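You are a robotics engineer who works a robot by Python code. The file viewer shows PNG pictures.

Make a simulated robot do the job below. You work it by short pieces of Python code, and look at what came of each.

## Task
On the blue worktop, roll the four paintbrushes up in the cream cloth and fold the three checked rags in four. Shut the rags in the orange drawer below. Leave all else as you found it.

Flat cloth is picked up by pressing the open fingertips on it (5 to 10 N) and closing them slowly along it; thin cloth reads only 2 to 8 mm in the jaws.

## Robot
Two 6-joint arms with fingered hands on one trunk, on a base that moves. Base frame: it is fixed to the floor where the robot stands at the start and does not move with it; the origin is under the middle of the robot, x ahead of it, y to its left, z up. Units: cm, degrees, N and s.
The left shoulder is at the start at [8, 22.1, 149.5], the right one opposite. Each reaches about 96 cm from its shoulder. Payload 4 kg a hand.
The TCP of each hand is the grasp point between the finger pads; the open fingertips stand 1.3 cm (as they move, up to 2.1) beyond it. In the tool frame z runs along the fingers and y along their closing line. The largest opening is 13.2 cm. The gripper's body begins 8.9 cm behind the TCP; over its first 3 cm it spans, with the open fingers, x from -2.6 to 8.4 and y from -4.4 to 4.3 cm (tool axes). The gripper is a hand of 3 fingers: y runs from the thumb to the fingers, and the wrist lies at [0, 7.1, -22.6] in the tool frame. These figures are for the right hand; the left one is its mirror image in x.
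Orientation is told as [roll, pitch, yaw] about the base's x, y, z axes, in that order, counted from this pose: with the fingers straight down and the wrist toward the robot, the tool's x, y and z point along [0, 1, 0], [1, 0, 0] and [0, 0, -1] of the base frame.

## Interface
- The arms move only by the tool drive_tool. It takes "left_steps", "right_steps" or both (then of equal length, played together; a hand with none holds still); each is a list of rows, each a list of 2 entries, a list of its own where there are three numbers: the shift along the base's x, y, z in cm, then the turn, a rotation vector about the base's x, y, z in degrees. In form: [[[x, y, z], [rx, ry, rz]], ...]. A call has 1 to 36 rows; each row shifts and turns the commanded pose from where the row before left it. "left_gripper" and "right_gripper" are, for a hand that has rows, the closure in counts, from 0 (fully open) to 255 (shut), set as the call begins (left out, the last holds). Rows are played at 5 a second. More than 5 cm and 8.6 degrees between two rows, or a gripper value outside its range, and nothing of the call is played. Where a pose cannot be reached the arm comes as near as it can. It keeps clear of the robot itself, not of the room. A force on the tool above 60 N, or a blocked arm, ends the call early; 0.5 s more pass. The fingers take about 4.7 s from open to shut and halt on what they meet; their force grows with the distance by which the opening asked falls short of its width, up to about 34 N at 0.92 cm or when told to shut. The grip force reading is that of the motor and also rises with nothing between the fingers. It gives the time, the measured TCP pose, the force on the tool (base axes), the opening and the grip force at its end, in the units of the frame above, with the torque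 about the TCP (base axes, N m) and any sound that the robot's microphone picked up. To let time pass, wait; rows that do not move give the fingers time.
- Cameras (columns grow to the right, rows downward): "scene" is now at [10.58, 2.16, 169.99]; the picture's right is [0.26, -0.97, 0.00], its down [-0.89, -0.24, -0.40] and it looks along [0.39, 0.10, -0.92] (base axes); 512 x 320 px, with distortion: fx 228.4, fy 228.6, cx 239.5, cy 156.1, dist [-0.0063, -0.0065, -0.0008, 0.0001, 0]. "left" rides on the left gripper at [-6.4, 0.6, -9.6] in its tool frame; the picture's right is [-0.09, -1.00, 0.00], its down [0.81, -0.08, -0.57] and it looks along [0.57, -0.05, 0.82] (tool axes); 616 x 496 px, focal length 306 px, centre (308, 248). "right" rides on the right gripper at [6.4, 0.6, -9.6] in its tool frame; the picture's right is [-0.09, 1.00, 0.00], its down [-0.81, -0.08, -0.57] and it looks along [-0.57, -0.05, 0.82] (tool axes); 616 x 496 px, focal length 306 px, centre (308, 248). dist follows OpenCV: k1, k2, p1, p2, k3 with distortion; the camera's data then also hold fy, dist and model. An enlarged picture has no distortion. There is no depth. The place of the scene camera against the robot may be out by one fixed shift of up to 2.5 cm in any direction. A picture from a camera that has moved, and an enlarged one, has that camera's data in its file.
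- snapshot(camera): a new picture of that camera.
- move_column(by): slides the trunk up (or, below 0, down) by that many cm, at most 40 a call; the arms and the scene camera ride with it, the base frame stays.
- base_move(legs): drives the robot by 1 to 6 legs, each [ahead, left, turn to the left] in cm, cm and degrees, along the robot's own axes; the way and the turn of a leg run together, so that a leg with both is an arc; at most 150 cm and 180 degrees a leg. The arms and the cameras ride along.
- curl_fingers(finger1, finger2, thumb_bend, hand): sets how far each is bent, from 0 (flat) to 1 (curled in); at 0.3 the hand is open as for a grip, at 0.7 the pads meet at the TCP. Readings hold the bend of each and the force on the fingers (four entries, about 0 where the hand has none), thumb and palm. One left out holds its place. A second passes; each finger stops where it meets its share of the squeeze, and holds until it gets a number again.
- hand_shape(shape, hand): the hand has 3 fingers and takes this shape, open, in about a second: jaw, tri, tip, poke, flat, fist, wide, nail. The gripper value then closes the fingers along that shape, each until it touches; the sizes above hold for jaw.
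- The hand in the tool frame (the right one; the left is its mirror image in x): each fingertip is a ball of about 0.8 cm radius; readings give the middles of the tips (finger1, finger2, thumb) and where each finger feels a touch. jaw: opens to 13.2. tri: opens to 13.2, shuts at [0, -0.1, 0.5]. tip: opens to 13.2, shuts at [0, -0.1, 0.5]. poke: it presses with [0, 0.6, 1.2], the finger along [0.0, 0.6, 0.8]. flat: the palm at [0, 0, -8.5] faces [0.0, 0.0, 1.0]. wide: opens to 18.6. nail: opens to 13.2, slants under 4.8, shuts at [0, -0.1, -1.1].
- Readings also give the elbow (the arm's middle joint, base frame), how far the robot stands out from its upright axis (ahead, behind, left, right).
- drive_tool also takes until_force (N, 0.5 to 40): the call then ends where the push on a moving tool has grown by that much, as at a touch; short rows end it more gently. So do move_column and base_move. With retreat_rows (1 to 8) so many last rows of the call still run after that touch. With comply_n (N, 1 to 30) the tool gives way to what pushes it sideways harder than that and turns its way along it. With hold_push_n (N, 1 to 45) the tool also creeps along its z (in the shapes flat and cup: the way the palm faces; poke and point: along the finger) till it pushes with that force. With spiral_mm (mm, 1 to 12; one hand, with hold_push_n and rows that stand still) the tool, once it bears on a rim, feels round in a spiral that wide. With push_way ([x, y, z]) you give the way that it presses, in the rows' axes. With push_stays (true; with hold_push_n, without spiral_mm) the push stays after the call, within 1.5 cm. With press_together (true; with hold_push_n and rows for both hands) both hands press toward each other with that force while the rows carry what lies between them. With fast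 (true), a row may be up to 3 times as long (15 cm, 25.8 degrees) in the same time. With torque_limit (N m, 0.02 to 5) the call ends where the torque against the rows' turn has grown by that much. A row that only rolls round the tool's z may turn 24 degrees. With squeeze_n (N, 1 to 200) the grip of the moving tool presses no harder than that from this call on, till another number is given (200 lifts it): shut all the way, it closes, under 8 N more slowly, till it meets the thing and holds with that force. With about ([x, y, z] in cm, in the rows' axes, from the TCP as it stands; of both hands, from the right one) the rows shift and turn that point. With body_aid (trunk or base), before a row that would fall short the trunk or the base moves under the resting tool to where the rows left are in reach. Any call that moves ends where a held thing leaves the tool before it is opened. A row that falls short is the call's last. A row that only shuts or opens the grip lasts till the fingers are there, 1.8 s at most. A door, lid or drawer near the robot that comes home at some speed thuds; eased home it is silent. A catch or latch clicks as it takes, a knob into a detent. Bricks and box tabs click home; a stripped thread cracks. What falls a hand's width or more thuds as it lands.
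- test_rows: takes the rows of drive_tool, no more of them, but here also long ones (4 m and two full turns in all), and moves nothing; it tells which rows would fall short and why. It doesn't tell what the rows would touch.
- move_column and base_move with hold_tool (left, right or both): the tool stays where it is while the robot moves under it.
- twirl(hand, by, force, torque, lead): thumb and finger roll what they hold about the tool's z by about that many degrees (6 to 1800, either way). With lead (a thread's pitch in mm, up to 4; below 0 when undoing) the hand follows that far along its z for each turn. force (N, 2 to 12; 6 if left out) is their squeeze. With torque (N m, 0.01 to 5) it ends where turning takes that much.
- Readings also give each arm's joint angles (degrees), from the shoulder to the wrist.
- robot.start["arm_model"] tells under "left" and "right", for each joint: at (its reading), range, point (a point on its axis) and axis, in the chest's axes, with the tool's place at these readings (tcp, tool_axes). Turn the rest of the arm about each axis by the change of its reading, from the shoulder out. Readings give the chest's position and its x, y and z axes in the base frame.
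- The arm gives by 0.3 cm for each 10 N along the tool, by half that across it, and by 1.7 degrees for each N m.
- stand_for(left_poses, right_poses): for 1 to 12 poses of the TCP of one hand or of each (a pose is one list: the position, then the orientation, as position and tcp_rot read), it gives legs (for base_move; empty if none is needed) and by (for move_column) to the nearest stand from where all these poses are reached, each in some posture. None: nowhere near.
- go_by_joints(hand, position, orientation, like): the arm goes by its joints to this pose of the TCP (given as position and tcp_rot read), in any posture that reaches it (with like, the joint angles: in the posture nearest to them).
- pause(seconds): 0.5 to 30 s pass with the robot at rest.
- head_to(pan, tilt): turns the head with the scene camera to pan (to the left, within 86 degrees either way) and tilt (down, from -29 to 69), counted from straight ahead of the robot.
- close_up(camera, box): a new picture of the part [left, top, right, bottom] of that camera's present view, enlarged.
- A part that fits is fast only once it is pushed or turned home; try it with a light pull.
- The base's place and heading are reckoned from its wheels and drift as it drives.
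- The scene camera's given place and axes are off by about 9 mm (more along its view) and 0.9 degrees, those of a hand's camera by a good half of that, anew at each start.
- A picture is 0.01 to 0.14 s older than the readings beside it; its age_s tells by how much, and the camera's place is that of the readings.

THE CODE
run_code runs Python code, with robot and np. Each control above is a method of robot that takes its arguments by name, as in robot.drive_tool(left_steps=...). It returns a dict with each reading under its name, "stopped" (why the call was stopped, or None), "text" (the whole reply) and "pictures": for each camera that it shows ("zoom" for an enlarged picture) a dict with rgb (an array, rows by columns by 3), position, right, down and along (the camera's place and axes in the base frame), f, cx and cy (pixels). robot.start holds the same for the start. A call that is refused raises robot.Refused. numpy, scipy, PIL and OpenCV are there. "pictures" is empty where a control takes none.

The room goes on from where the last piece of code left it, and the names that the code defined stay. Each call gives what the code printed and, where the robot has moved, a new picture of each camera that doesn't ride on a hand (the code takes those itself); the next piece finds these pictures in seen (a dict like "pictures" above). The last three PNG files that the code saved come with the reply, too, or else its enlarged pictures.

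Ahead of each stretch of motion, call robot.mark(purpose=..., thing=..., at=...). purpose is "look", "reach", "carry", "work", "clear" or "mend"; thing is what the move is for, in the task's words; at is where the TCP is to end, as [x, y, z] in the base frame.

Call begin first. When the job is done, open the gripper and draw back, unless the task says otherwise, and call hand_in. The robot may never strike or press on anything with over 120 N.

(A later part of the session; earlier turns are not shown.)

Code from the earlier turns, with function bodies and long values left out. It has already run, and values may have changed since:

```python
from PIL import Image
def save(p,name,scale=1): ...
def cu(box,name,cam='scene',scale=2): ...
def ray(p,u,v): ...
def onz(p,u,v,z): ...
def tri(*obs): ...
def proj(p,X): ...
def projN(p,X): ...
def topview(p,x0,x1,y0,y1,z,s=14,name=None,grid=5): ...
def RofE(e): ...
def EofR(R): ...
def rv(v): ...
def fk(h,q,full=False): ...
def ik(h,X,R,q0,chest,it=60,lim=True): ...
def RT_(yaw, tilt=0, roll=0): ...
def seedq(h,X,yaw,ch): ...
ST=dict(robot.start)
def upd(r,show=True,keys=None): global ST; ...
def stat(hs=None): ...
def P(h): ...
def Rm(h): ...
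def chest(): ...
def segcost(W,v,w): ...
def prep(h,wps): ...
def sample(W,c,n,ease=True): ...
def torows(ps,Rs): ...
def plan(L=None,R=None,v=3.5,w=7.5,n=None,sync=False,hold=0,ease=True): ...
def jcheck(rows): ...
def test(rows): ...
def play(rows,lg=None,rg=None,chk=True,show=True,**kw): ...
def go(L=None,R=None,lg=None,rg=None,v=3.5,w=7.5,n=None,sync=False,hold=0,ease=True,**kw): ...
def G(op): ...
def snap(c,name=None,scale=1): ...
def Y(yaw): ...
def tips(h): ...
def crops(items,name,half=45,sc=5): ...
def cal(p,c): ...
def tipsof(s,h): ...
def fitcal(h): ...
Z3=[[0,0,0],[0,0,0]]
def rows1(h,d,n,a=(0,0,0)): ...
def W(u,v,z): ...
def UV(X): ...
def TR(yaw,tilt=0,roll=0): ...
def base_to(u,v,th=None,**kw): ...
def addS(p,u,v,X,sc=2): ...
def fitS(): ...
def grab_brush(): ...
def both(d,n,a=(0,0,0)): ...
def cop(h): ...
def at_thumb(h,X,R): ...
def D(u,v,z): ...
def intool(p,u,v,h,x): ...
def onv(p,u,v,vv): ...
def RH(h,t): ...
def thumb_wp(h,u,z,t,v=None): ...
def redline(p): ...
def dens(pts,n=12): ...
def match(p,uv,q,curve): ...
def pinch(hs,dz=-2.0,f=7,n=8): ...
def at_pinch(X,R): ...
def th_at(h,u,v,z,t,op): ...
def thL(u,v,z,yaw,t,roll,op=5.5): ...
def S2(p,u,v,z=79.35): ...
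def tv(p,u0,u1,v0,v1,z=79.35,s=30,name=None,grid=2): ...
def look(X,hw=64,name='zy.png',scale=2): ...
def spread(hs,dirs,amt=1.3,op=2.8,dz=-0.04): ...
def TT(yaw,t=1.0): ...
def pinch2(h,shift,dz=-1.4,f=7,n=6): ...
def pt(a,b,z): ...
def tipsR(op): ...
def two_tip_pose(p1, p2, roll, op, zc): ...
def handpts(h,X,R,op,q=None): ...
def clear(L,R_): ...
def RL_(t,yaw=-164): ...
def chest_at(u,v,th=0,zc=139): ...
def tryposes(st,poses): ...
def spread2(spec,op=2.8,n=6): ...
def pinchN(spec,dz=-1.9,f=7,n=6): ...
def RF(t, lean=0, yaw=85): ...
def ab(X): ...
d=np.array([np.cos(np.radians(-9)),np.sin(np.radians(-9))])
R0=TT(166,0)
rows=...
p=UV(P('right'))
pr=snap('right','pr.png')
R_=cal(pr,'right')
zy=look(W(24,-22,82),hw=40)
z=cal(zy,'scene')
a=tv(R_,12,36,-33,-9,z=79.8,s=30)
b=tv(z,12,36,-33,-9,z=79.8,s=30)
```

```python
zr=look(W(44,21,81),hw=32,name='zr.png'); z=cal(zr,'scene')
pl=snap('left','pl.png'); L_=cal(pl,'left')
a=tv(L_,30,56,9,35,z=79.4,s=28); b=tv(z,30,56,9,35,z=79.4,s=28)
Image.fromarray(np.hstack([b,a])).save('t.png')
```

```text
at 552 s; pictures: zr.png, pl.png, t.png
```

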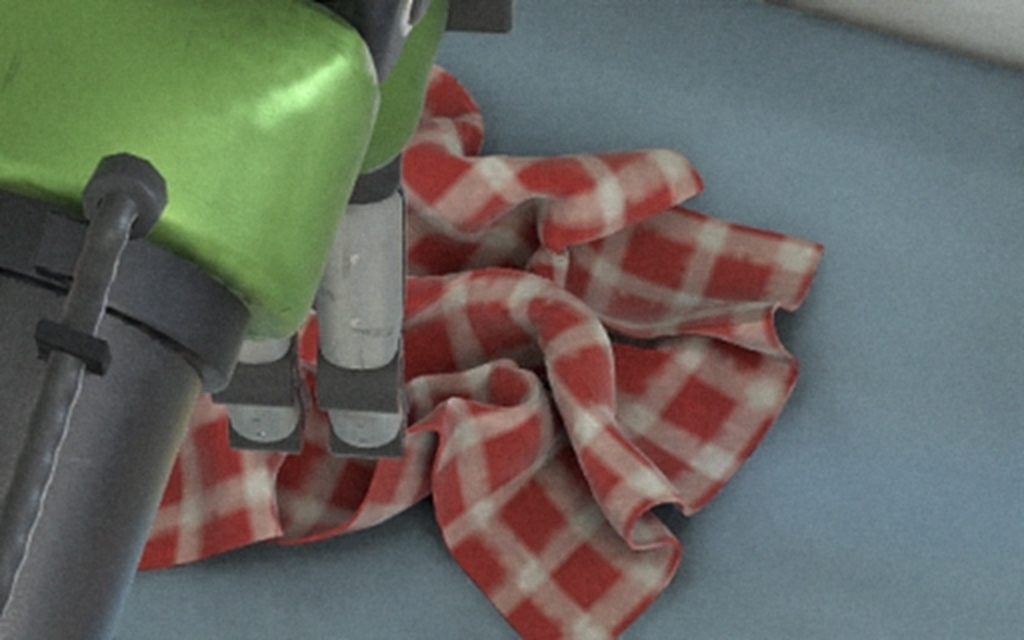

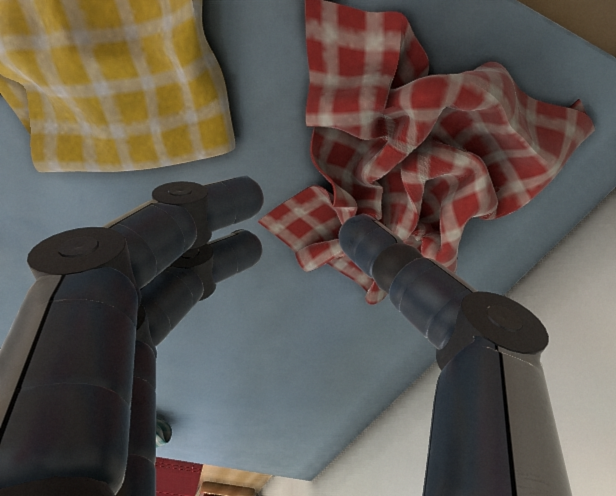

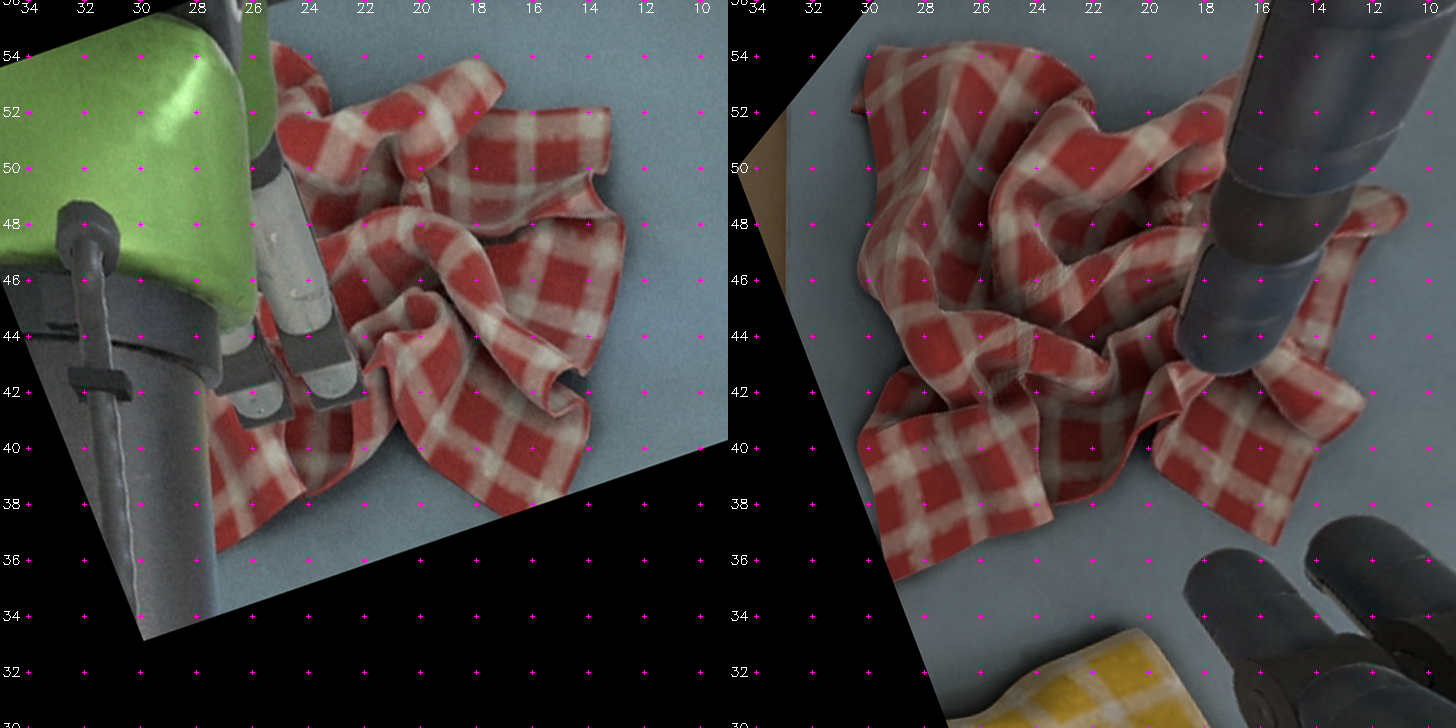

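```python
RR=TT(155,.8)
for X in [(40.4,16.4,80.5)]:
    q,e=ik('right',W(*X),RR,ST['right_joint angles'],chest(),lim=False); print(q.round(0),e)
robot.mark(purpose='reach',thing='red checked rag',at=W(40.4,16.4,80.5).tolist())
rows=plan(L=[(W(38,35.5,90),TT(-158,0))],R=[(W(35,0,90),TT(160,0)),(W(38.8,16.6,84.5),RR)],hold=1)
jcheck(rows); play(rows,rg=G(2.6))
pr=snap('right','pr.png'); R_=cal(pr,'right')
a=tv(R_,32,48,10,26,z=79.4,s=40,name='t.png')
print([UV(t) for t in tips('right')])
```

```text
[-38.  50.   0.  21. -41. -60. -96.] 0.48097843489167313
  jc left 16 min [  -4.   15.    0.   93.  -11.  -73. -172.] max [  11.   17.    0.   96.   -6.  -71. -164.] minabsJ6 71.0 err 0.0
  jc right 16 min [ -40.    1.    0.   42.  -38.  -83. -164.] max [   1.   43.    0.  117.  -11.  -72. -104.] minabsJ6 72.0 err 0.0
t556.1 L p[83.63, 56.32, 89.95] r[-0.1, -0.1, -163.6] F[0.1, -0.4, 1.0] op3.0 gf0.1 ff[0.0, 0.0, 0.0, 0.0, 0.0, 0.1] q[10, 17, 0, 94, -6, -71, -172]
t556.1 R p[82.57, 37.29, 84.42] r[0.4, -0.9, 149.7] F[1.0, -0.5, -0.2] op2.62 gf0.1 ff[0.0, 0.2, 0.0, 0.0, 0.0, 0.0] q[-40, 42, 0, 44, -38, -73, -106]
  > left joints allow a turn about the tool's z of: [0.0, -100.0]
  > right joints allow a turn about the tool's z of: [20.0, -50.0]
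[array([36.42, 16.35, 83.97]), array([37.38, 18.61, 83.93]), array([40.78, 15.63, 83.99])]
at 556 s; pictures: scene, pr.png, t.png
```

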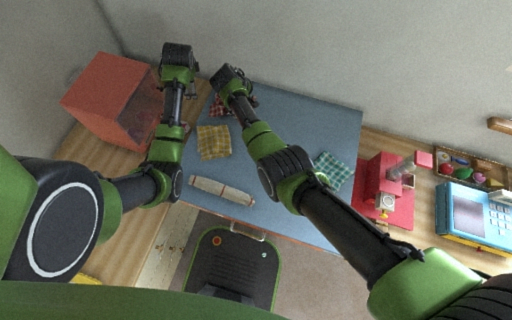

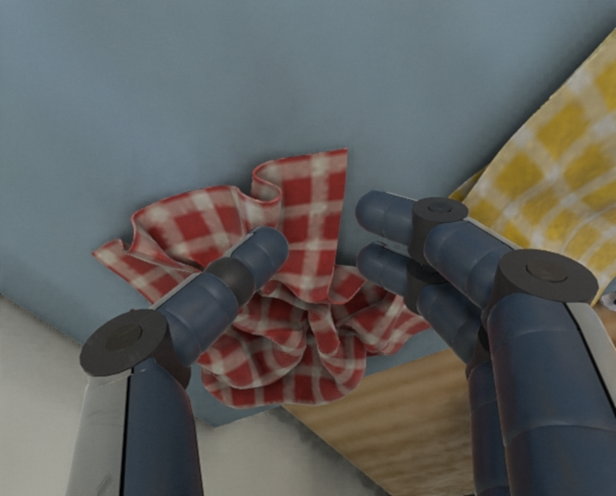

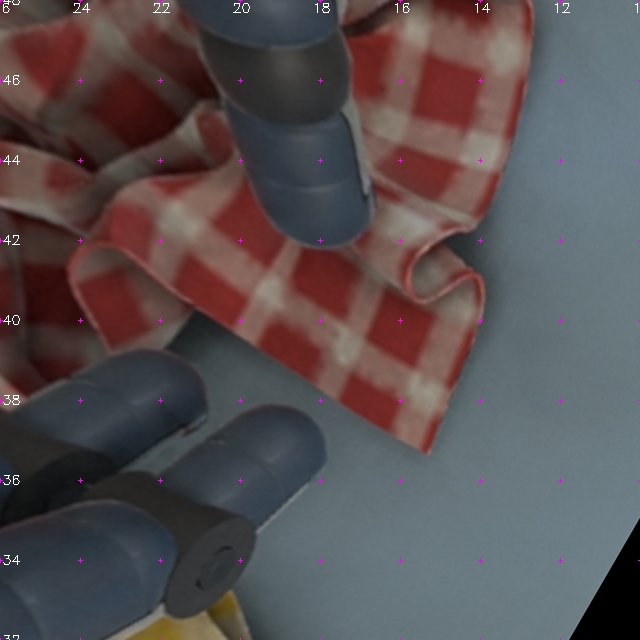

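```python
RR=TT(153,.8)
rows=plan(R=[(W(38.4,17.2,82.0),RR),(W(39.0,16.95,81.1),RR),(W(40.3,16.3,81.0),RR)],v=1.3,hold=1)
t=robot.test_rows(right_steps=rows['right']+[[[0,0,-.6],[0,0,0]]]); print(t['text'][:300])
play(rows)
print([UV(t) for t in tips('right')])
pr=snap('right','pr.png'); R_=cal(pr,'right')
a=tv(R_,32,48,10,26,z=79.4,s=40,name='t.png')
```

```text
every row is in reach
right fingertips at the last pose, as now bent (base frame): [[81.5, 37.0, 80.0], [82.8, 39.0, 80.0], [85.8, 35.7, 80.1]]
t558.4 R p[83.97, 36.84, 81.11] r[0.0, -0.9, 147.4] F[0.8, -0.1, -0.1] op2.62 gf0.0 ff[0.0, 0.0, 0.1, 0.0, 0.0, 0.0] q[-38, 50, 0, 23, -41, -63, -96]
  > right joints allow a turn about the tool's z of: [0.0, -50.0]
[array([37.85, 16.14, 80.65]), array([38.9 , 18.36, 80.62]), array([42.17, 15.24, 80.68])]
at 558 s; pictures: scene, pr.png, t.png
```

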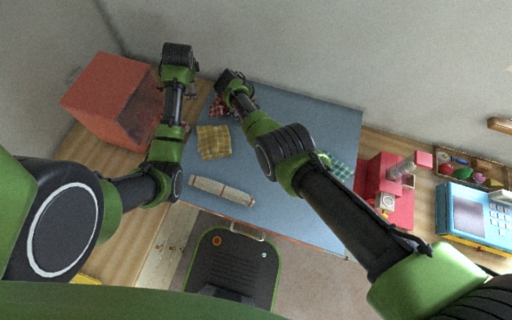

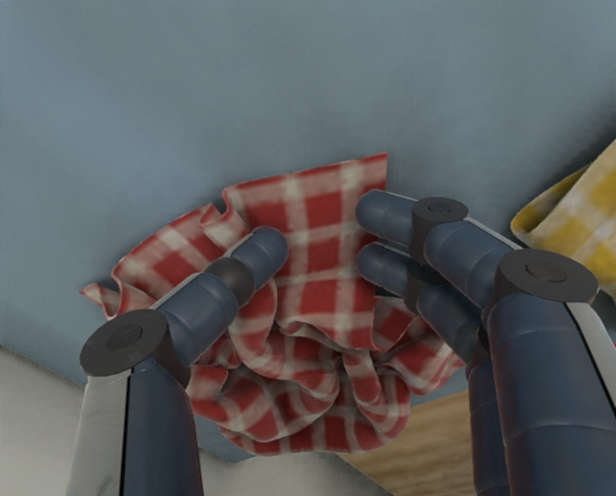

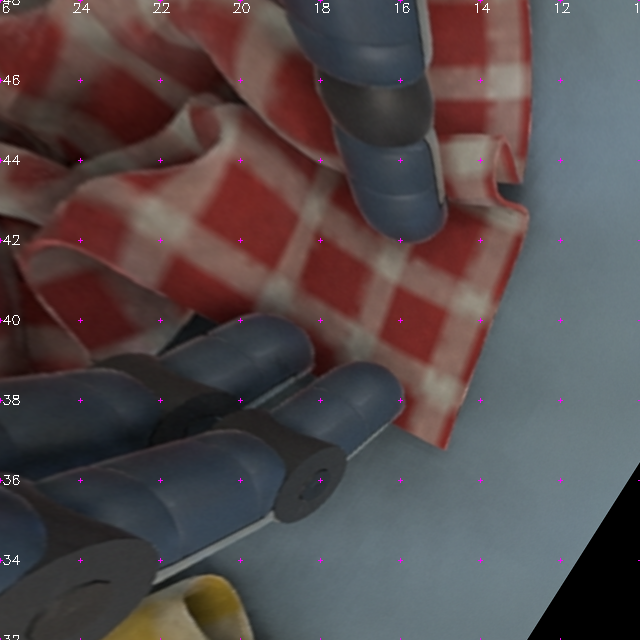

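```python
go(R=[(W(40.4,15.7,81.05),RR)],show=False)
r=pinch(['right'],dz=-1.4)
pr=snap('right','pr0.png')
robot.mark(purpose='work',thing='red checked rag',at=W(38.5,9.5,82.3).tolist())
rows=plan(L=[(W(38.3,30.5,86),TT(-163,.8))],R=[(W(40.2,15.2,81.9),TT(156,0)),(W(39,9.8,82.3),TT(176,0))],v=1.8,hold=1)
play(rows,lg=G(2.65),rg=255,squeeze_n=15)
pl=snap('left','pl.png'); L_=cal(pl,'left')
a=tv(L_,32,48,18,34,z=79.4,s=40,name='t.png')
```

```text
> right joints allow a turn about the tool's z of: [0.0, -50.0]
STOPPED: stopped in row 4 (right hand): the force on the tool changed by as much as was asked; the commanded pose now lies on the row's line, as far along as the tool got
  > right joints allow a turn about the tool's z of: [0.0, -50.0]
  > stopped in row 4 (right hand): the force on the tool changed by as much as was asked; the commanded pose now lies on the row's line, as far along as the tool got
  > right joints allow a turn about the tool's z of: [0.0, -50.0]
cop [(array([-0.95, -1.6 ,  8.  ]), array([-1.89,  1.94]))]
t564.8 R p[84.26, 36.42, 80.51] r[-0.2, -0.6, 147.4] F[0.1, -0.7, 6.8] op0.0 gf7.3 ff[0.1, 0.0, 0.1, 0.0, 0.6, 0.0] q[-38, 52, 0, 17, -43, -60, -93]
  > right joints allow a turn about the tool's z of: [0.0, -50.0]
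t567.2 L p[83.38, 51.09, 86.01] r[-0.1, -0.7, -168.7] F[0.6, 0.6, 1.4] op2.59 gf0.0 ff[0.0, 0.1, 0.1, 0.0, 0.0, 0.1] q[5, 15, 0, 90, -6, -66, -170]
t567.2 R p[81.88, 30.39, 81.83] r[0.1, 0.2, 170.4] F[0.6, -0.1, 0.1] op0.0 gf15.5 ff[0.0, 0.0, 0.1, 0.0, 0.0, 0.0] q[-33, 27, 0, 64, -28, -62, -133]
  > left joints allow a turn about the tool's z of: [0.0, -110.0]
  > right joints allow a turn about the tool's z of: [70.0, -30.0]
at 567 s; pictures: scene, pr0.png, pl.png, t.png
```

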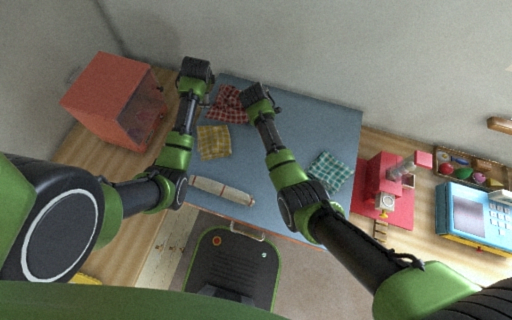

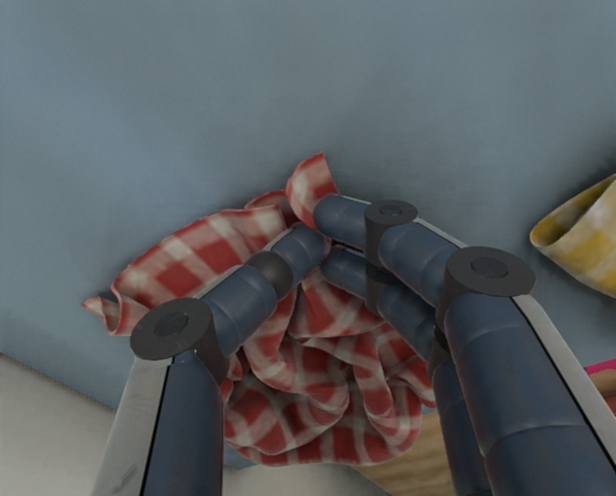

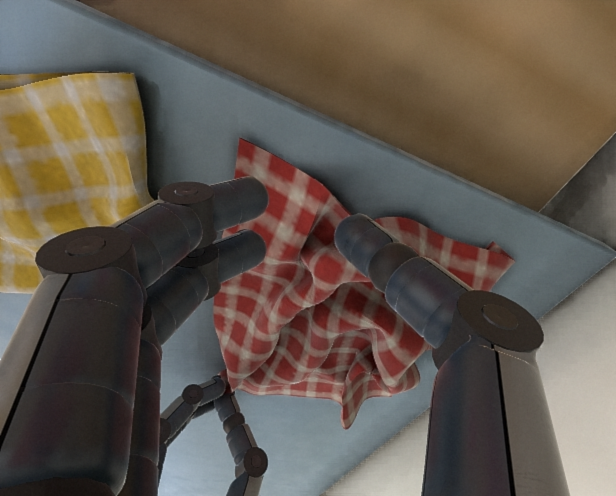

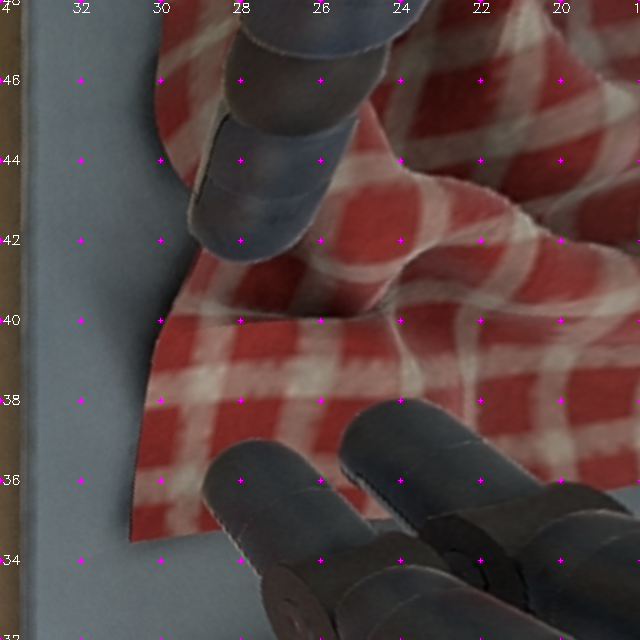

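```python
robot.mark(purpose='reach',thing='red checked rag',at=W(37.4,28.7,80.5).tolist())
rows=plan(L=[(W(37.42,28.7,81.4),TT(-166,.8))],hold=1); jcheck(rows); play(rows)
print([UV(t) for t in tips('left')])
r=pinch(['left'],dz=-1.6)
pl=snap('left','pl.png')
```

```text
jc left 3 min [   4.   13.    0.   85.   -6.  -62. -171.] max [   4.   14.    0.   87.   -5.  -59. -171.] minabsJ6 59.0 err 0.0
t568.3 L p[82.34, 49.51, 81.4] r[-0.1, -0.9, -171.4] F[0.6, 0.5, 1.5] op2.59 gf0.2 ff[0.0, 0.1, 0.0, 0.0, 0.0, 0.1] q[3, 12, 0, 86, -6, -59, -171]
  > left joints allow a turn about the tool's z of: [0.0, -120.0]
[array([35.11, 29.38, 80.97]), array([35.7 , 27.11, 80.77]), array([39.61, 29.3 , 80.96])]
STOPPED: stopped in row 4 (left hand): the force on the tool changed by as much as was asked; the commanded pose now lies on the row's line, as far along as the tool got
  > left joints allow a turn about the tool's z of: [0.0, -130.0]
  > stopped in row 4 (left hand): the force on the tool changed by as much as was asked; the commanded pose now lies on the row's line, as far along as the tool got
  > left joints allow a turn about the tool's z of: [0.0, -130.0]
cop [(array([0.89, 0.19, 6.8 ]), array([-2.04, -0.51]))]
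t574.7 L p[82.39, 49.48, 80.47] r[-0.1, -0.8, -171.4] F[-0.5, 0.4, 6.8] op0.0 gf6.7 ff[0.0, 0.1, 0.0, 0.1, 0.1, 0.0] q[3, 12, 0, 84, -6, -58, -171]
  > left joints allow a turn about the tool's z of: [0.0, -130.0]
at 575 s; pictures: scene, pl.png
```

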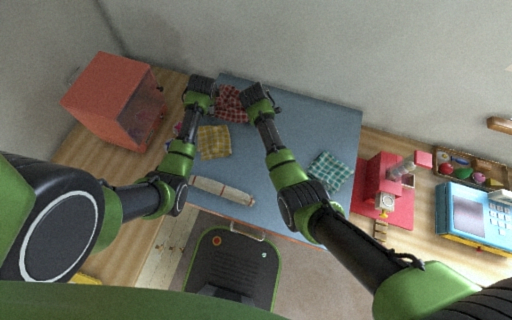

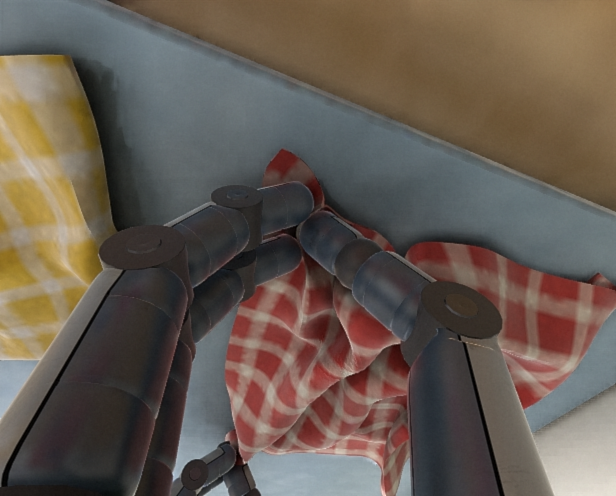

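```python
robot.mark(purpose='work',thing='red checked rag',at=W(24.5,11.3,104.5).tolist())
rows=plan(L=[(W(37.6,28.5,83),TR(-165)),(W(41,25,95),TR(-165)),(W(39,13,104),TR(-175)),(W(24.5,11.3,104.5),TR(-177))],R=[(W(39,9.7,84),TR(177)),(W(41,5,95),TR(180)),(W(39,-7.2,104),TR(179)),(W(24.5,-9.0,104.5),TR(178))],v=2.5,sync=True,hold=3)
jcheck(rows)
play(rows,lg=255,rg=255,squeeze_n=15)
pl=snap('left','pl.png'); pr=snap('right','pr.png')
zy=look(W(24.5,1,95))
```

```text
jc left 24 min [ -21.   10.    0.   85.  -14. -103. -171.] max [   3.   26.    0.  132.   -6.  -59. -167.] minabsJ6 59.0 err 0.0
  jc right 24 min [ -33.    8.    0.   64.  -28. -104. -165.] max [ -16.   29.    0.  133.  -13.  -62. -134.] minabsJ6 62.0 err 0.0
t580.8 L p[67.79, 33.4, 104.17] r[0.1, -0.1, 177.5] F[0.3, -0.2, 0.8] op0.0 gf15.8 ff[0.2, 0.0, 0.0, 0.0, 0.1, 0.1] q[-22, 9, 0, 132, -14, -103, -166]
t580.8 R p[65.94, 13.21, 104.47] r[0.0, 0.0, 172.3] F[1.0, -0.9, -0.2] op0.0 gf15.3 ff[0.0, 0.0, 0.0, 0.0, 0.0, 0.1] q[-21, 8, 0, 134, -17, -104, -164]
  > left joints allow a turn about the tool's z of: [0.0, -40.0]
  > right joints allow a turn about the tool's z of: [30.0, -10.0]
at 582 s; pictures: scene, pl.png, pr.png, zy.png
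```

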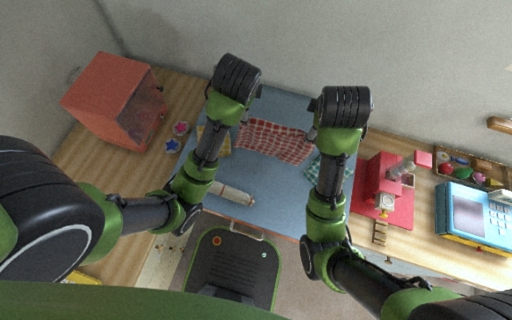

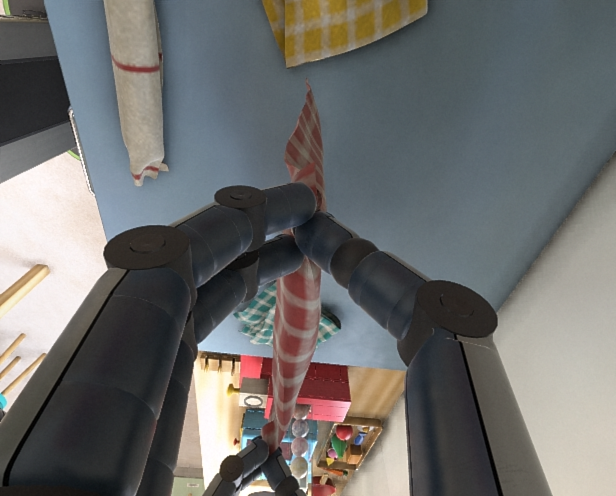

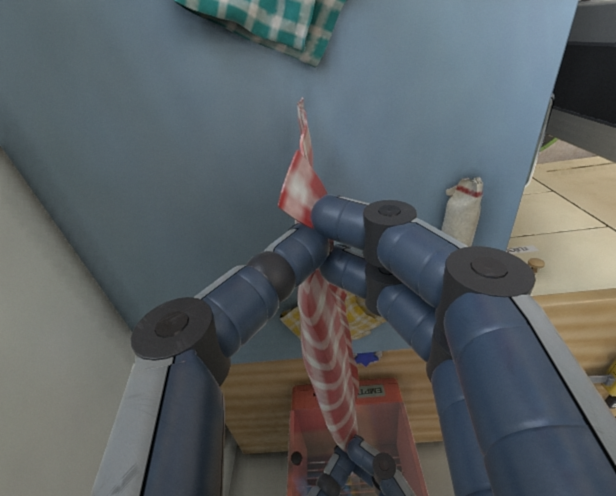

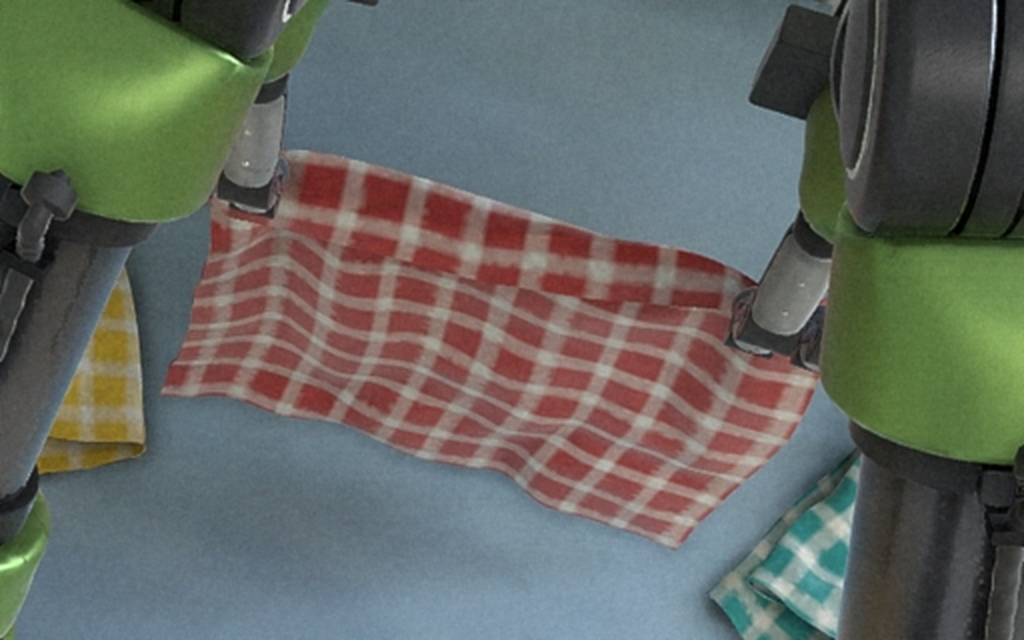

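```python
z=cal(zy,'scene'); L_=cal(pl,'left'); R_=cal(pr,'right')
BL=UV(tri((L_,308,81),(z,162/2,393/2))[0]); BR=UV(tri((R_,302,97),(z,675/2,548/2))[0]); print(BL,BR)
hl=(104.3-(BL[2]+BR[2])/2); dz=(BR[2]-BL[2])/2; print(hl,dz)
zt=79.3+hl
robot.mark(purpose='work',thing='red checked rag',at=W(49,11.3,81.5).tolist())
path=[(25.7,zt-.6),(29,zt-2.6),(33,zt-5.6),(49,81.8)]
rows=plan(L=[(W(u,11.5,z_+dz*(z_-81.8)/20),TR(-178)) for u,z_ in path],R=[(W(u,-9.5,z_-dz*(z_-81.8)/20),TR(178)) for u,z_ in path],v=1.8,sync=True,hold=1)
jcheck(rows); play(rows)
pl=snap('left','pl.png'); pr=snap('right','pr.png')
zy=look(W(38,1,80)); z=cal(zy,'scene')
tv(z,22,54,-16,18,s=28,name='t.png');
```

```text
[24.01 14.12 83.01] [ 25.37 -10.62  80.43]
22.579425550840554 -1.288064519404486
  jc left 23 min [ -21.    6.    0.   52.  -13. -101. -166.] max [ -13.   34.    0.  131.  -10.  -48. -163.] minabsJ6 48.0 err 0.0
  jc right 23 min [ -21.    7.    0.   59.  -17. -104. -164.] max [ -11.   31.    0.  133.  -12.  -51. -160.] minabsJ6 51.0 err 0.0
t586.7 L p[92.17, 31.28, 81.78] r[-0.1, 0.1, 176.4] F[0.3, -0.4, 1.3] op0.0 gf14.5 ff[0.0, 0.1, 0.1, 0.0, 0.1, 0.0] q[-14, 33, 0, 54, -11, -49, -163]
t586.7 R p[90.15, 10.37, 81.83] r[-0.1, 0.0, 172.3] F[0.6, 0.2, 0.5] op0.0 gf14.8 ff[0.0, 0.1, 0.1, 0.0, 0.0, 0.0] q[-10, 30, 0, 60, -13, -52, -160]
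  > left joints allow a turn about the tool's z of: [0.0, -60.0]
  > right joints allow a turn about the tool's z of: [70.0, 0.0]
at 587 s; pictures: scene, pr.png, zy.png, t.png
```

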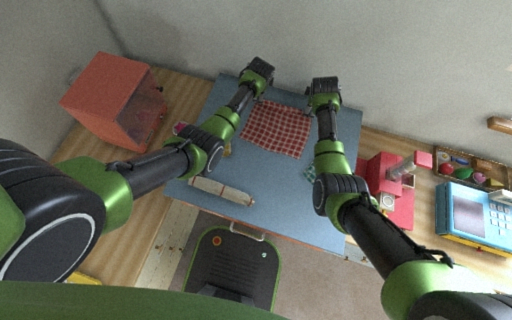

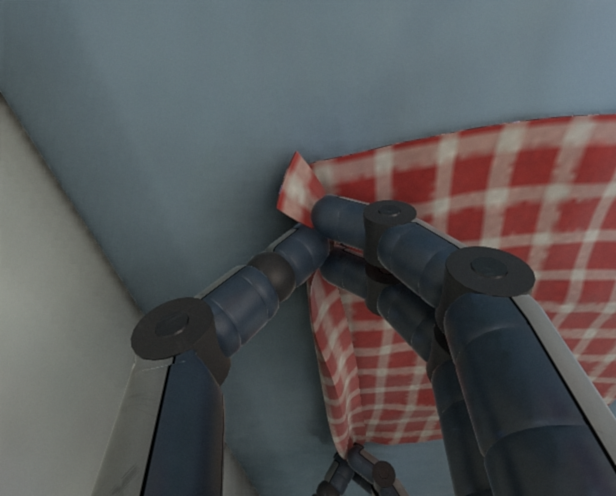

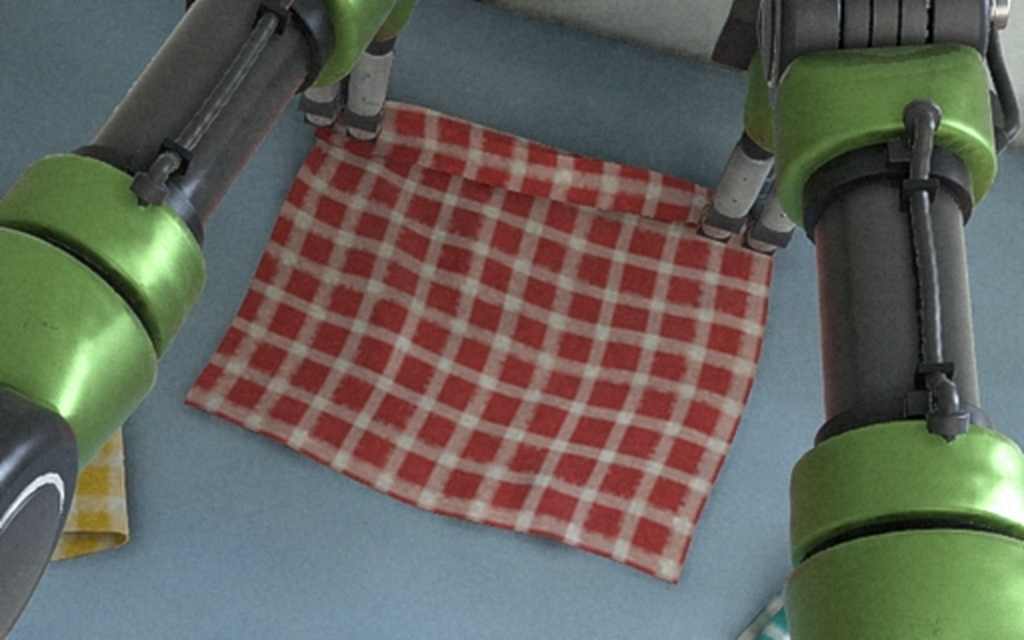

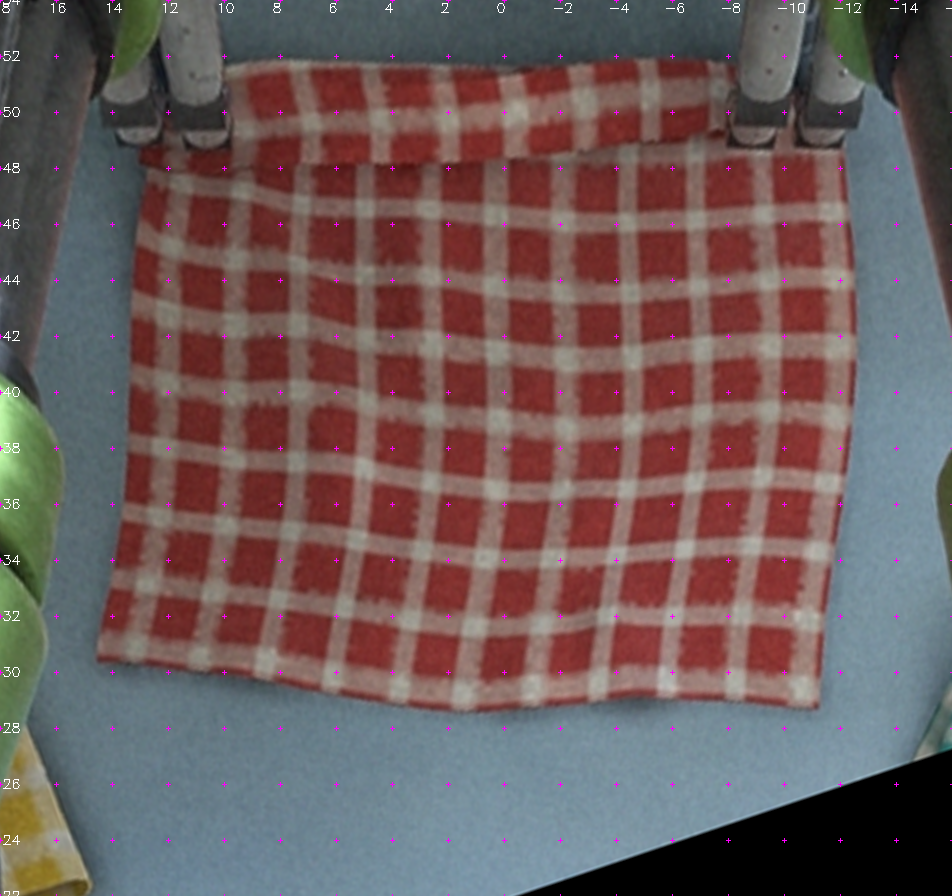

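```python
play({h:[Z3]+rows1(h,D(1.5,0,.3),5)[h] for h in ('left','right')},lg=G(2.9),rg=G(2.9),chk=False,show=False)
robot.mark(purpose='reach',thing='red checked rag',at=W(43.1,11.4,80.5).tolist())
rows=plan(L=[(W(50.6,11.5,84.5),TR(-178)),(W(46,11.4,85),TT(-179,.8)),(W(43.1,11.4,83),TT(-179,.8))],R=[(W(50.6,-9.5,84.5),TR(178)),(W(45.5,-10,85),TT(179,.8)),(W(42.1,-10.3,83),TT(179,.8))],v=2.5,sync=True,hold=1)
play(rows)
pl=snap('left','pl.png'); pr=snap('right','pr.png'); L_=cal(pl,'left'); R_=cal(pr,'right')
a=tv(L_,28,54,2,16,z=79.35,s=30); b=tv(R_,28,54,-15,-1,z=79.35,s=30)
Image.fromarray(np.hstack([a,b])).save('t.png')
```

```text
> left joints allow a turn about the tool's z of: [0.0, -50.0]
  > right joints allow a turn about the tool's z of: [60.0, 0.0]
t591.5 L p[86.3, 31.73, 83.03] r[0.2, -0.7, 175.7] F[0.6, -0.5, 1.3] op2.94 gf0.0 ff[0.1, 0.0, 0.0, 0.1, 0.0, 0.0] q[-14, 23, 0, 74, -9, -58, -165]
t591.5 R p[83.24, 10.2, 83.02] r[0.2, -0.7, 173.7] F[1.2, -0.5, 0.0] op2.9 gf0.1 ff[0.0, 0.0, 0.1, 0.0, 0.0, 0.1] q[-11, 18, 0, 81, -11, -61, -163]
  > left joints allow a turn about the tool's z of: [0.0, -110.0]
  > right joints allow a turn about the tool's z of: [340.0, 0.0]
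at 592 s; pictures: scene, pl.png, pr.png, t.png
```

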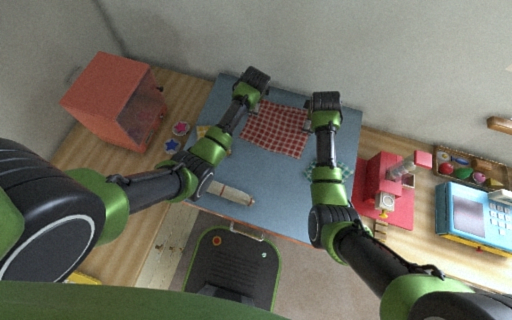

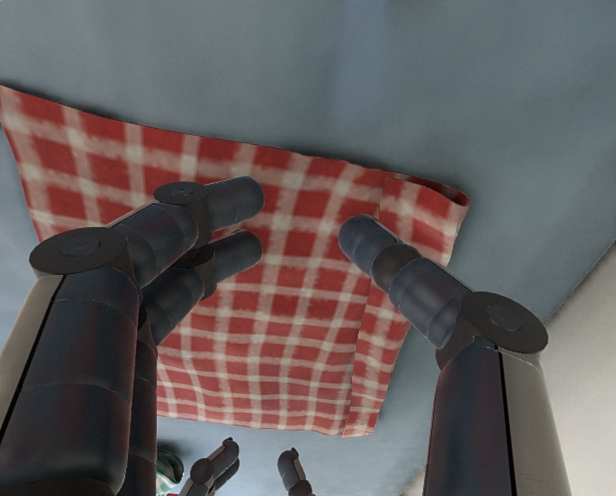

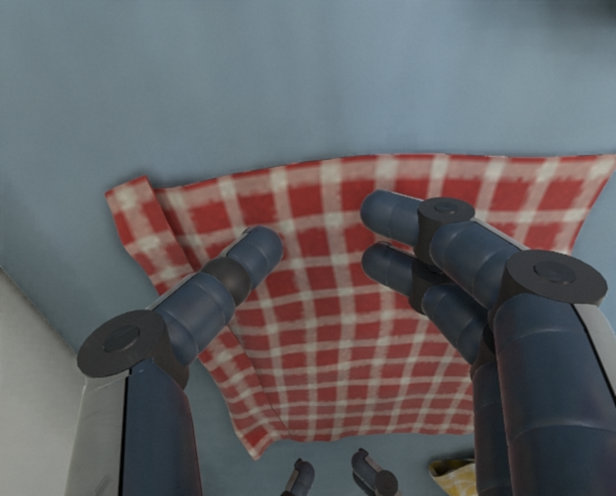

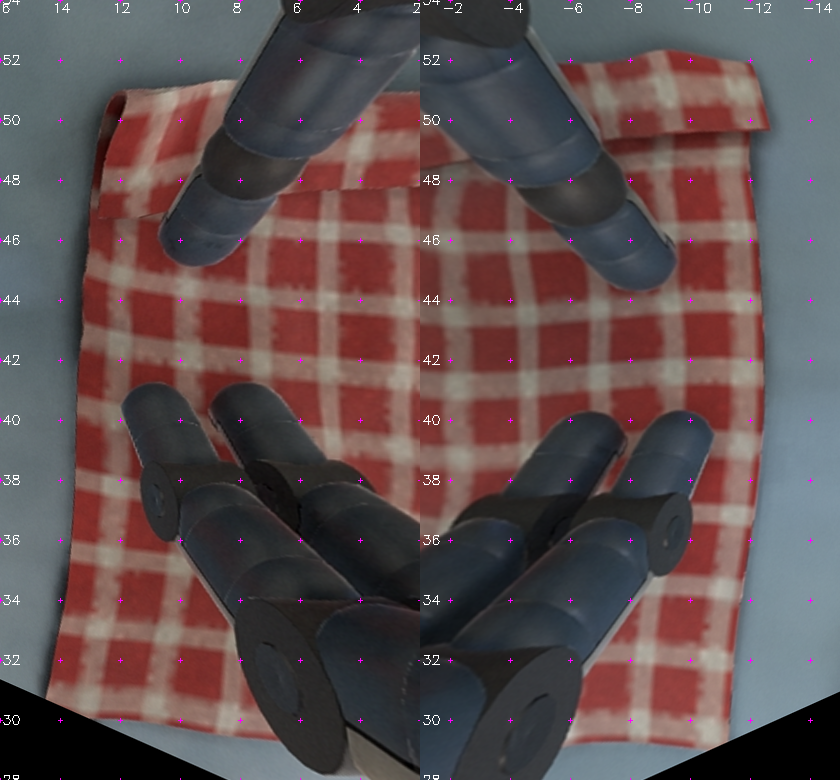

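```python
go(L=[(W(42.95,11.3,81.4),TT(-179,.8))],R=[(W(42.0,-10.4,81.4),TT(179,.8))],show=False)
pinchN({'left':D(0,0,0),'right':D(0,0,0)},dz=-1.6)
robot.mark(purpose='work',thing='red checked rag',at=W(42,11.2,94.5).tolist())
rows=plan(L=[(W(42.95,11.25,83),TT(-179,0)),(W(42,11.2,94.5),TT(-179,0))],R=[(W(42.0,-10.35,83),TT(179,0)),(W(41.5,-10.3,94.5),TT(179,0))],v=2,sync=True,hold=4)
play(rows,lg=255,rg=255,squeeze_n=15)
pl=snap('left','pl.png'); pr=snap('right','pr.png')
zy=look(W(42,1,87),hw=56)
```

```text
> left joints allow a turn about the tool's z of: [0.0, -100.0]
  > right joints allow a turn about the tool's z of: [140.0, 0.0]
STOPPED: stopped in row 4 (right hand): the force on the tool changed by as much as was asked; the commanded pose now lies on the row's line, as far along as the tool got
  > left joints allow a turn about the tool's z of: [0.0, -100.0]
  > right joints allow a turn about the tool's z of: [130.0, 0.0]
  > stopped in row 4 (right hand): the force on the tool changed by as much as was asked; the commanded pose now lies on the row's line, as far along as the tool got
  > left joints allow a turn about the tool's z of: [0.0, -100.0]
  > right joints allow a turn about the tool's z of: [130.0, 0.0]
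cop [(array([0.19, 0.12, 6.5 ]), array([-0.82, -1.49])), (array([-0.12, -0.82,  6.1 ]), array([-3.16,  2.5 ]))]
t599.2 L p[86.28, 31.57, 80.66] r[-0.2, -0.6, 175.2] F[2.1, -0.2, 6.7] op0.0 gf7.2 ff[0.0, 0.1, 0.1, 0.0, 3.0, 0.1] q[-15, 23, 0, 69, -10, -54, -164]
t599.2 R p[83.16, 10.14, 80.25] r[-0.3, -0.9, 173.7] F[-0.7, 0.0, 8.2] op1.04 gf6.8 ff[0.0, 0.0, 0.1, 0.0, 0.1, 0.1] q[-11, 18, 0, 76, -11, -56, -162]
  > left joints allow a turn about the tool's z of: [0.0, -100.0]
  > right joints allow a turn about the tool's z of: [130.0, 0.0]
t602.3 L p[85.17, 31.71, 94.19] r[0.2, -0.3, 175.7] F[0.2, -1.3, 0.1] op0.0 gf14.8 ff[0.0, 0.0, 0.1, 0.1, 0.0, 0.0] q[-15, 23, 0, 91, -9, -76, -168]
t602.3 R p[82.62, 10.26, 94.15] r[0.1, 0.0, 173.3] F[0.9, 0.4, -0.8] op0.84 gf15.2 ff[0.0, 0.1, 0.1, 0.0, 0.0, 0.0] q[-12, 20, 0, 97, -10, -78, -166]
  > left joints allow a turn about the tool's z of: [0.0, -90.0]
  > right joints allow a turn about the tool's z of: [80.0, 0.0]
at 603 s; pictures: scene, pl.png, pr.png, zy.png
```

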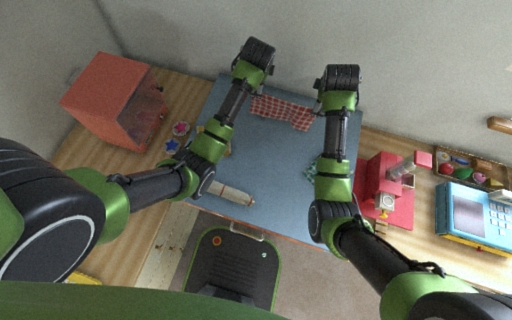

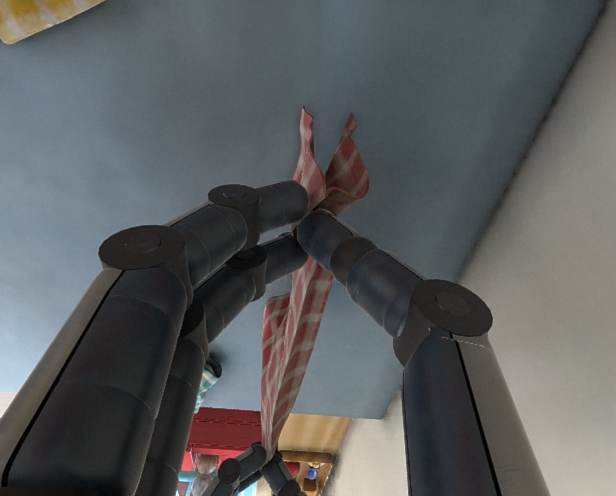

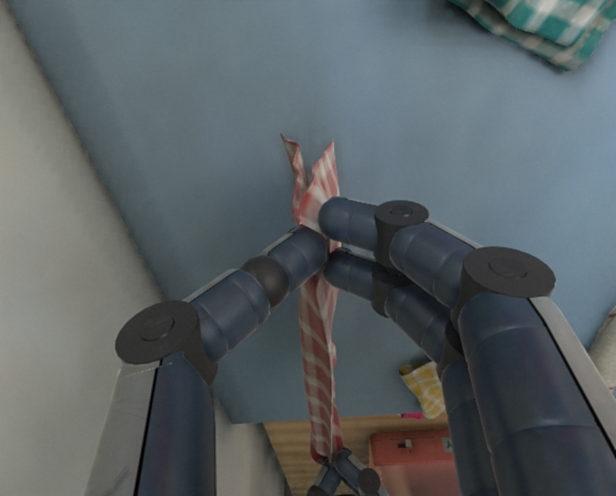

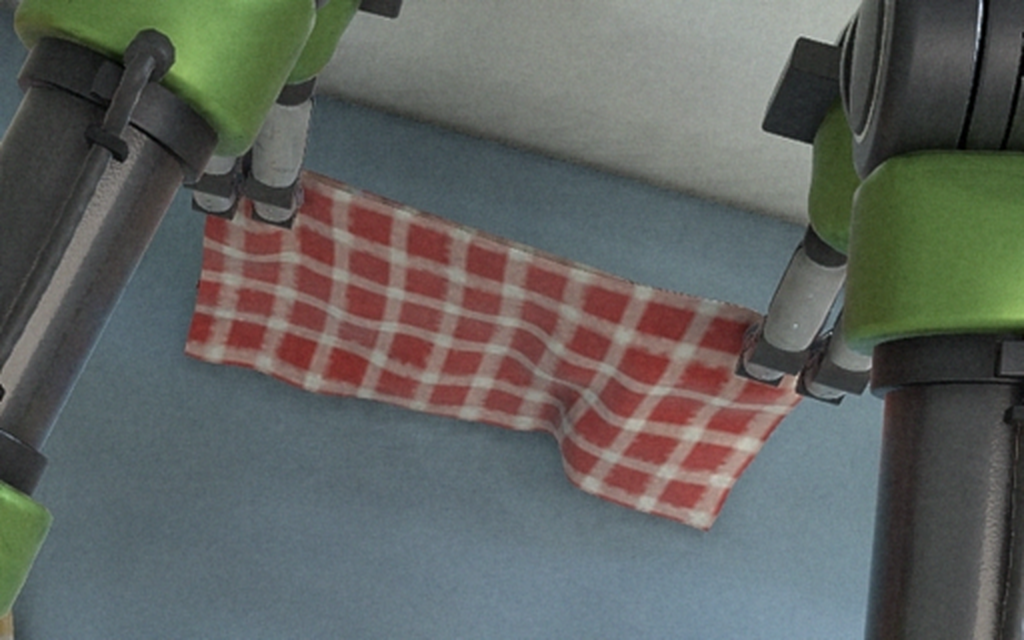

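```python
z=cal(zy,'scene'); L_=cal(pl,'left'); R_=cal(pr,'right')
print(UV(tri((L_,304,106),(z,185/2,352/2))[0]),UV(tri((R_,333,141),(z,709/2,530/2))[0]),UV(onz(R_,281,134,82.5)),UV(onz(L_,352,112,82.5)))
print(UV(P('left')),UV(P('right')),ST['right_fingertips'],ST['right_bend'],ST['left_mean force'],ST['right_mean force'])
zr=cu([240,120,420,290],'zr.png',cam='right',scale=2)
```

```text
[41.55 13.42 81.75] [ 40.26 -10.8   81.89] [ 43.78 -11.68  82.5 ] [44.67 13.61 82.5 ]
[41.95 11.28 94.19] [ 41.49 -10.31  94.15] [[1.23, 0.67, 0.27], [-1.17, 0.74, 0.36], [-0.05, -0.73, 0.08]] [0.71, 0.71, 0.68] [0.01, -1.26, 0.42] [1.03, 0.68, -0.92]
at 603 s; pictures: zr.png
```

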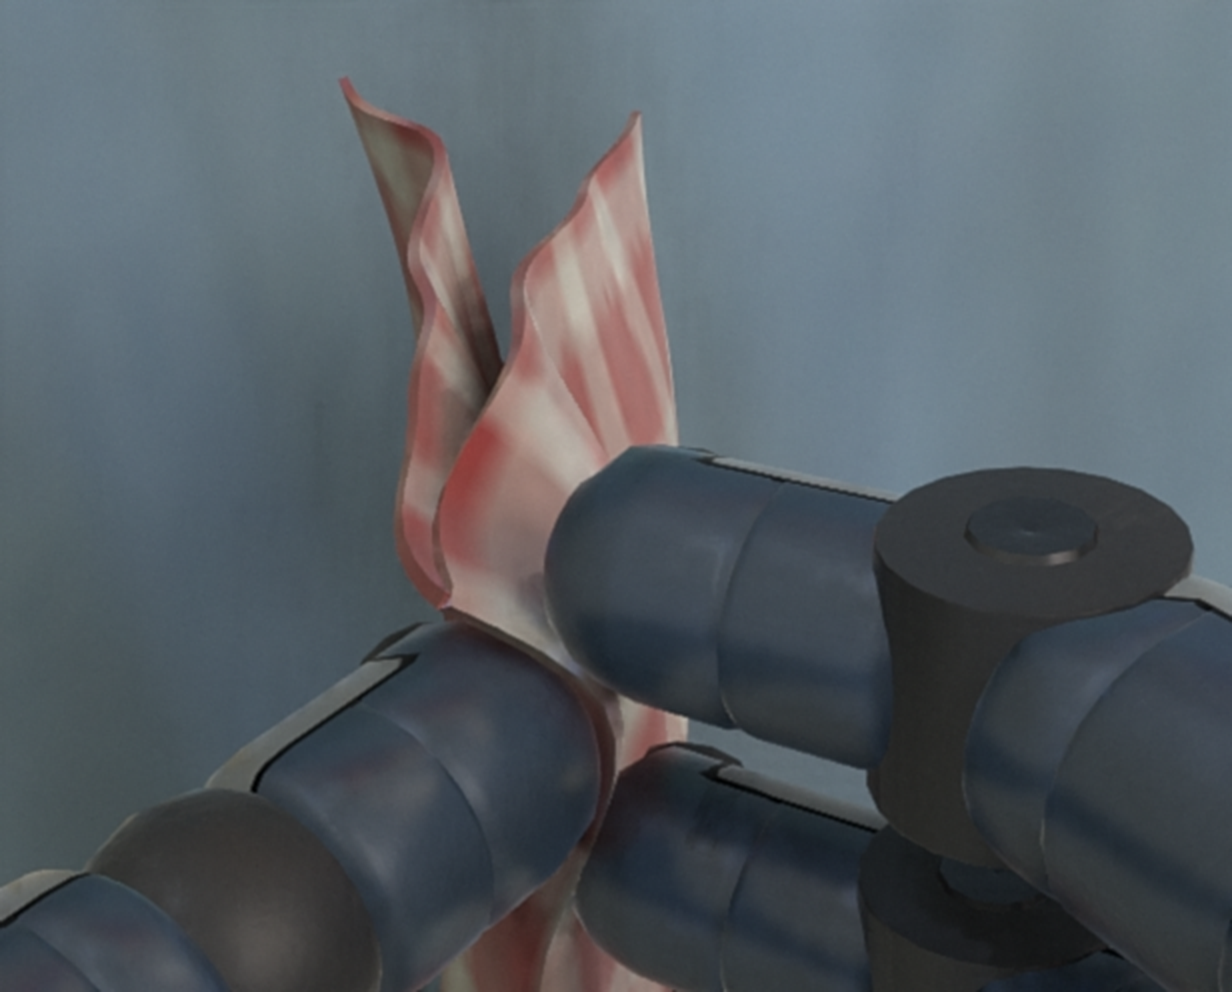

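```python
robot.mark(purpose='work',thing='red checked rag',at=W(31,11.9,81.5).tolist())
RLy=TT(-181,0); RRy=rv(D(1,0,0)*-7)@TT(174,0)
path=[(43.5,93.3,-.8),(42.3,91,-.3),(39,89,.6),(34.7,85.6,.8),(29.6,81.6,.7)]
rows=plan(L=[(W(u+k,11.15+dv,z_),RLy) for (u,z_,dv),k in zip(path,[.8,1.2,1.4,1.4,1.4])],R=[(W(u-k,-10.2+dv,z_),RRy) for (u,z_,dv),k in zip(path,[.8,1.2,1.4,1.4,1.4])],v=1.4,sync=True,hold=1)
jcheck(rows); play(rows)
pl=snap('left','pl.png'); pr=snap('right','pr.png')
zy=look(W(35,1,81),hw=56)
```

```text
jc left 19 min [ -17.    3.    0.   84.   -9.  -75. -169.] max [ -14.   27.    0.   97.   -7.  -61. -165.] minabsJ6 61.0 err 0.0
  jc right 19 min [ -23.   -0.    0.   90.  -27.  -77. -165.] max [ -12.   22.    0.  101.  -12.  -69. -148.] minabsJ6 69.0 err 0.0
t607.6 L p[74.28, 33.32, 81.52] r[0.1, 0.0, 173.5] F[0.2, -1.3, 1.2] op0.0 gf14.9 ff[0.0, 0.0, 0.0, 0.0, 0.1, 0.0] q[-17, 3, 0, 97, -10, -61, -165]
t607.6 R p[69.46, 12.36, 81.59] r[7.0, 0.8, 168.4] F[2.4, 1.4, -0.4] op0.84 gf15.9 ff[0.0, 0.0, 0.0, 0.0, 0.1, 0.1] q[-23, -1, 0, 101, -27, -69, -148]
  > left joints allow a turn about the tool's z of: [0.0, -100.0]
  > right joints allow a turn about the tool's z of: [80.0, -20.0]
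at 608 s; pictures: scene, pl.png, pr.png, zy.png
```

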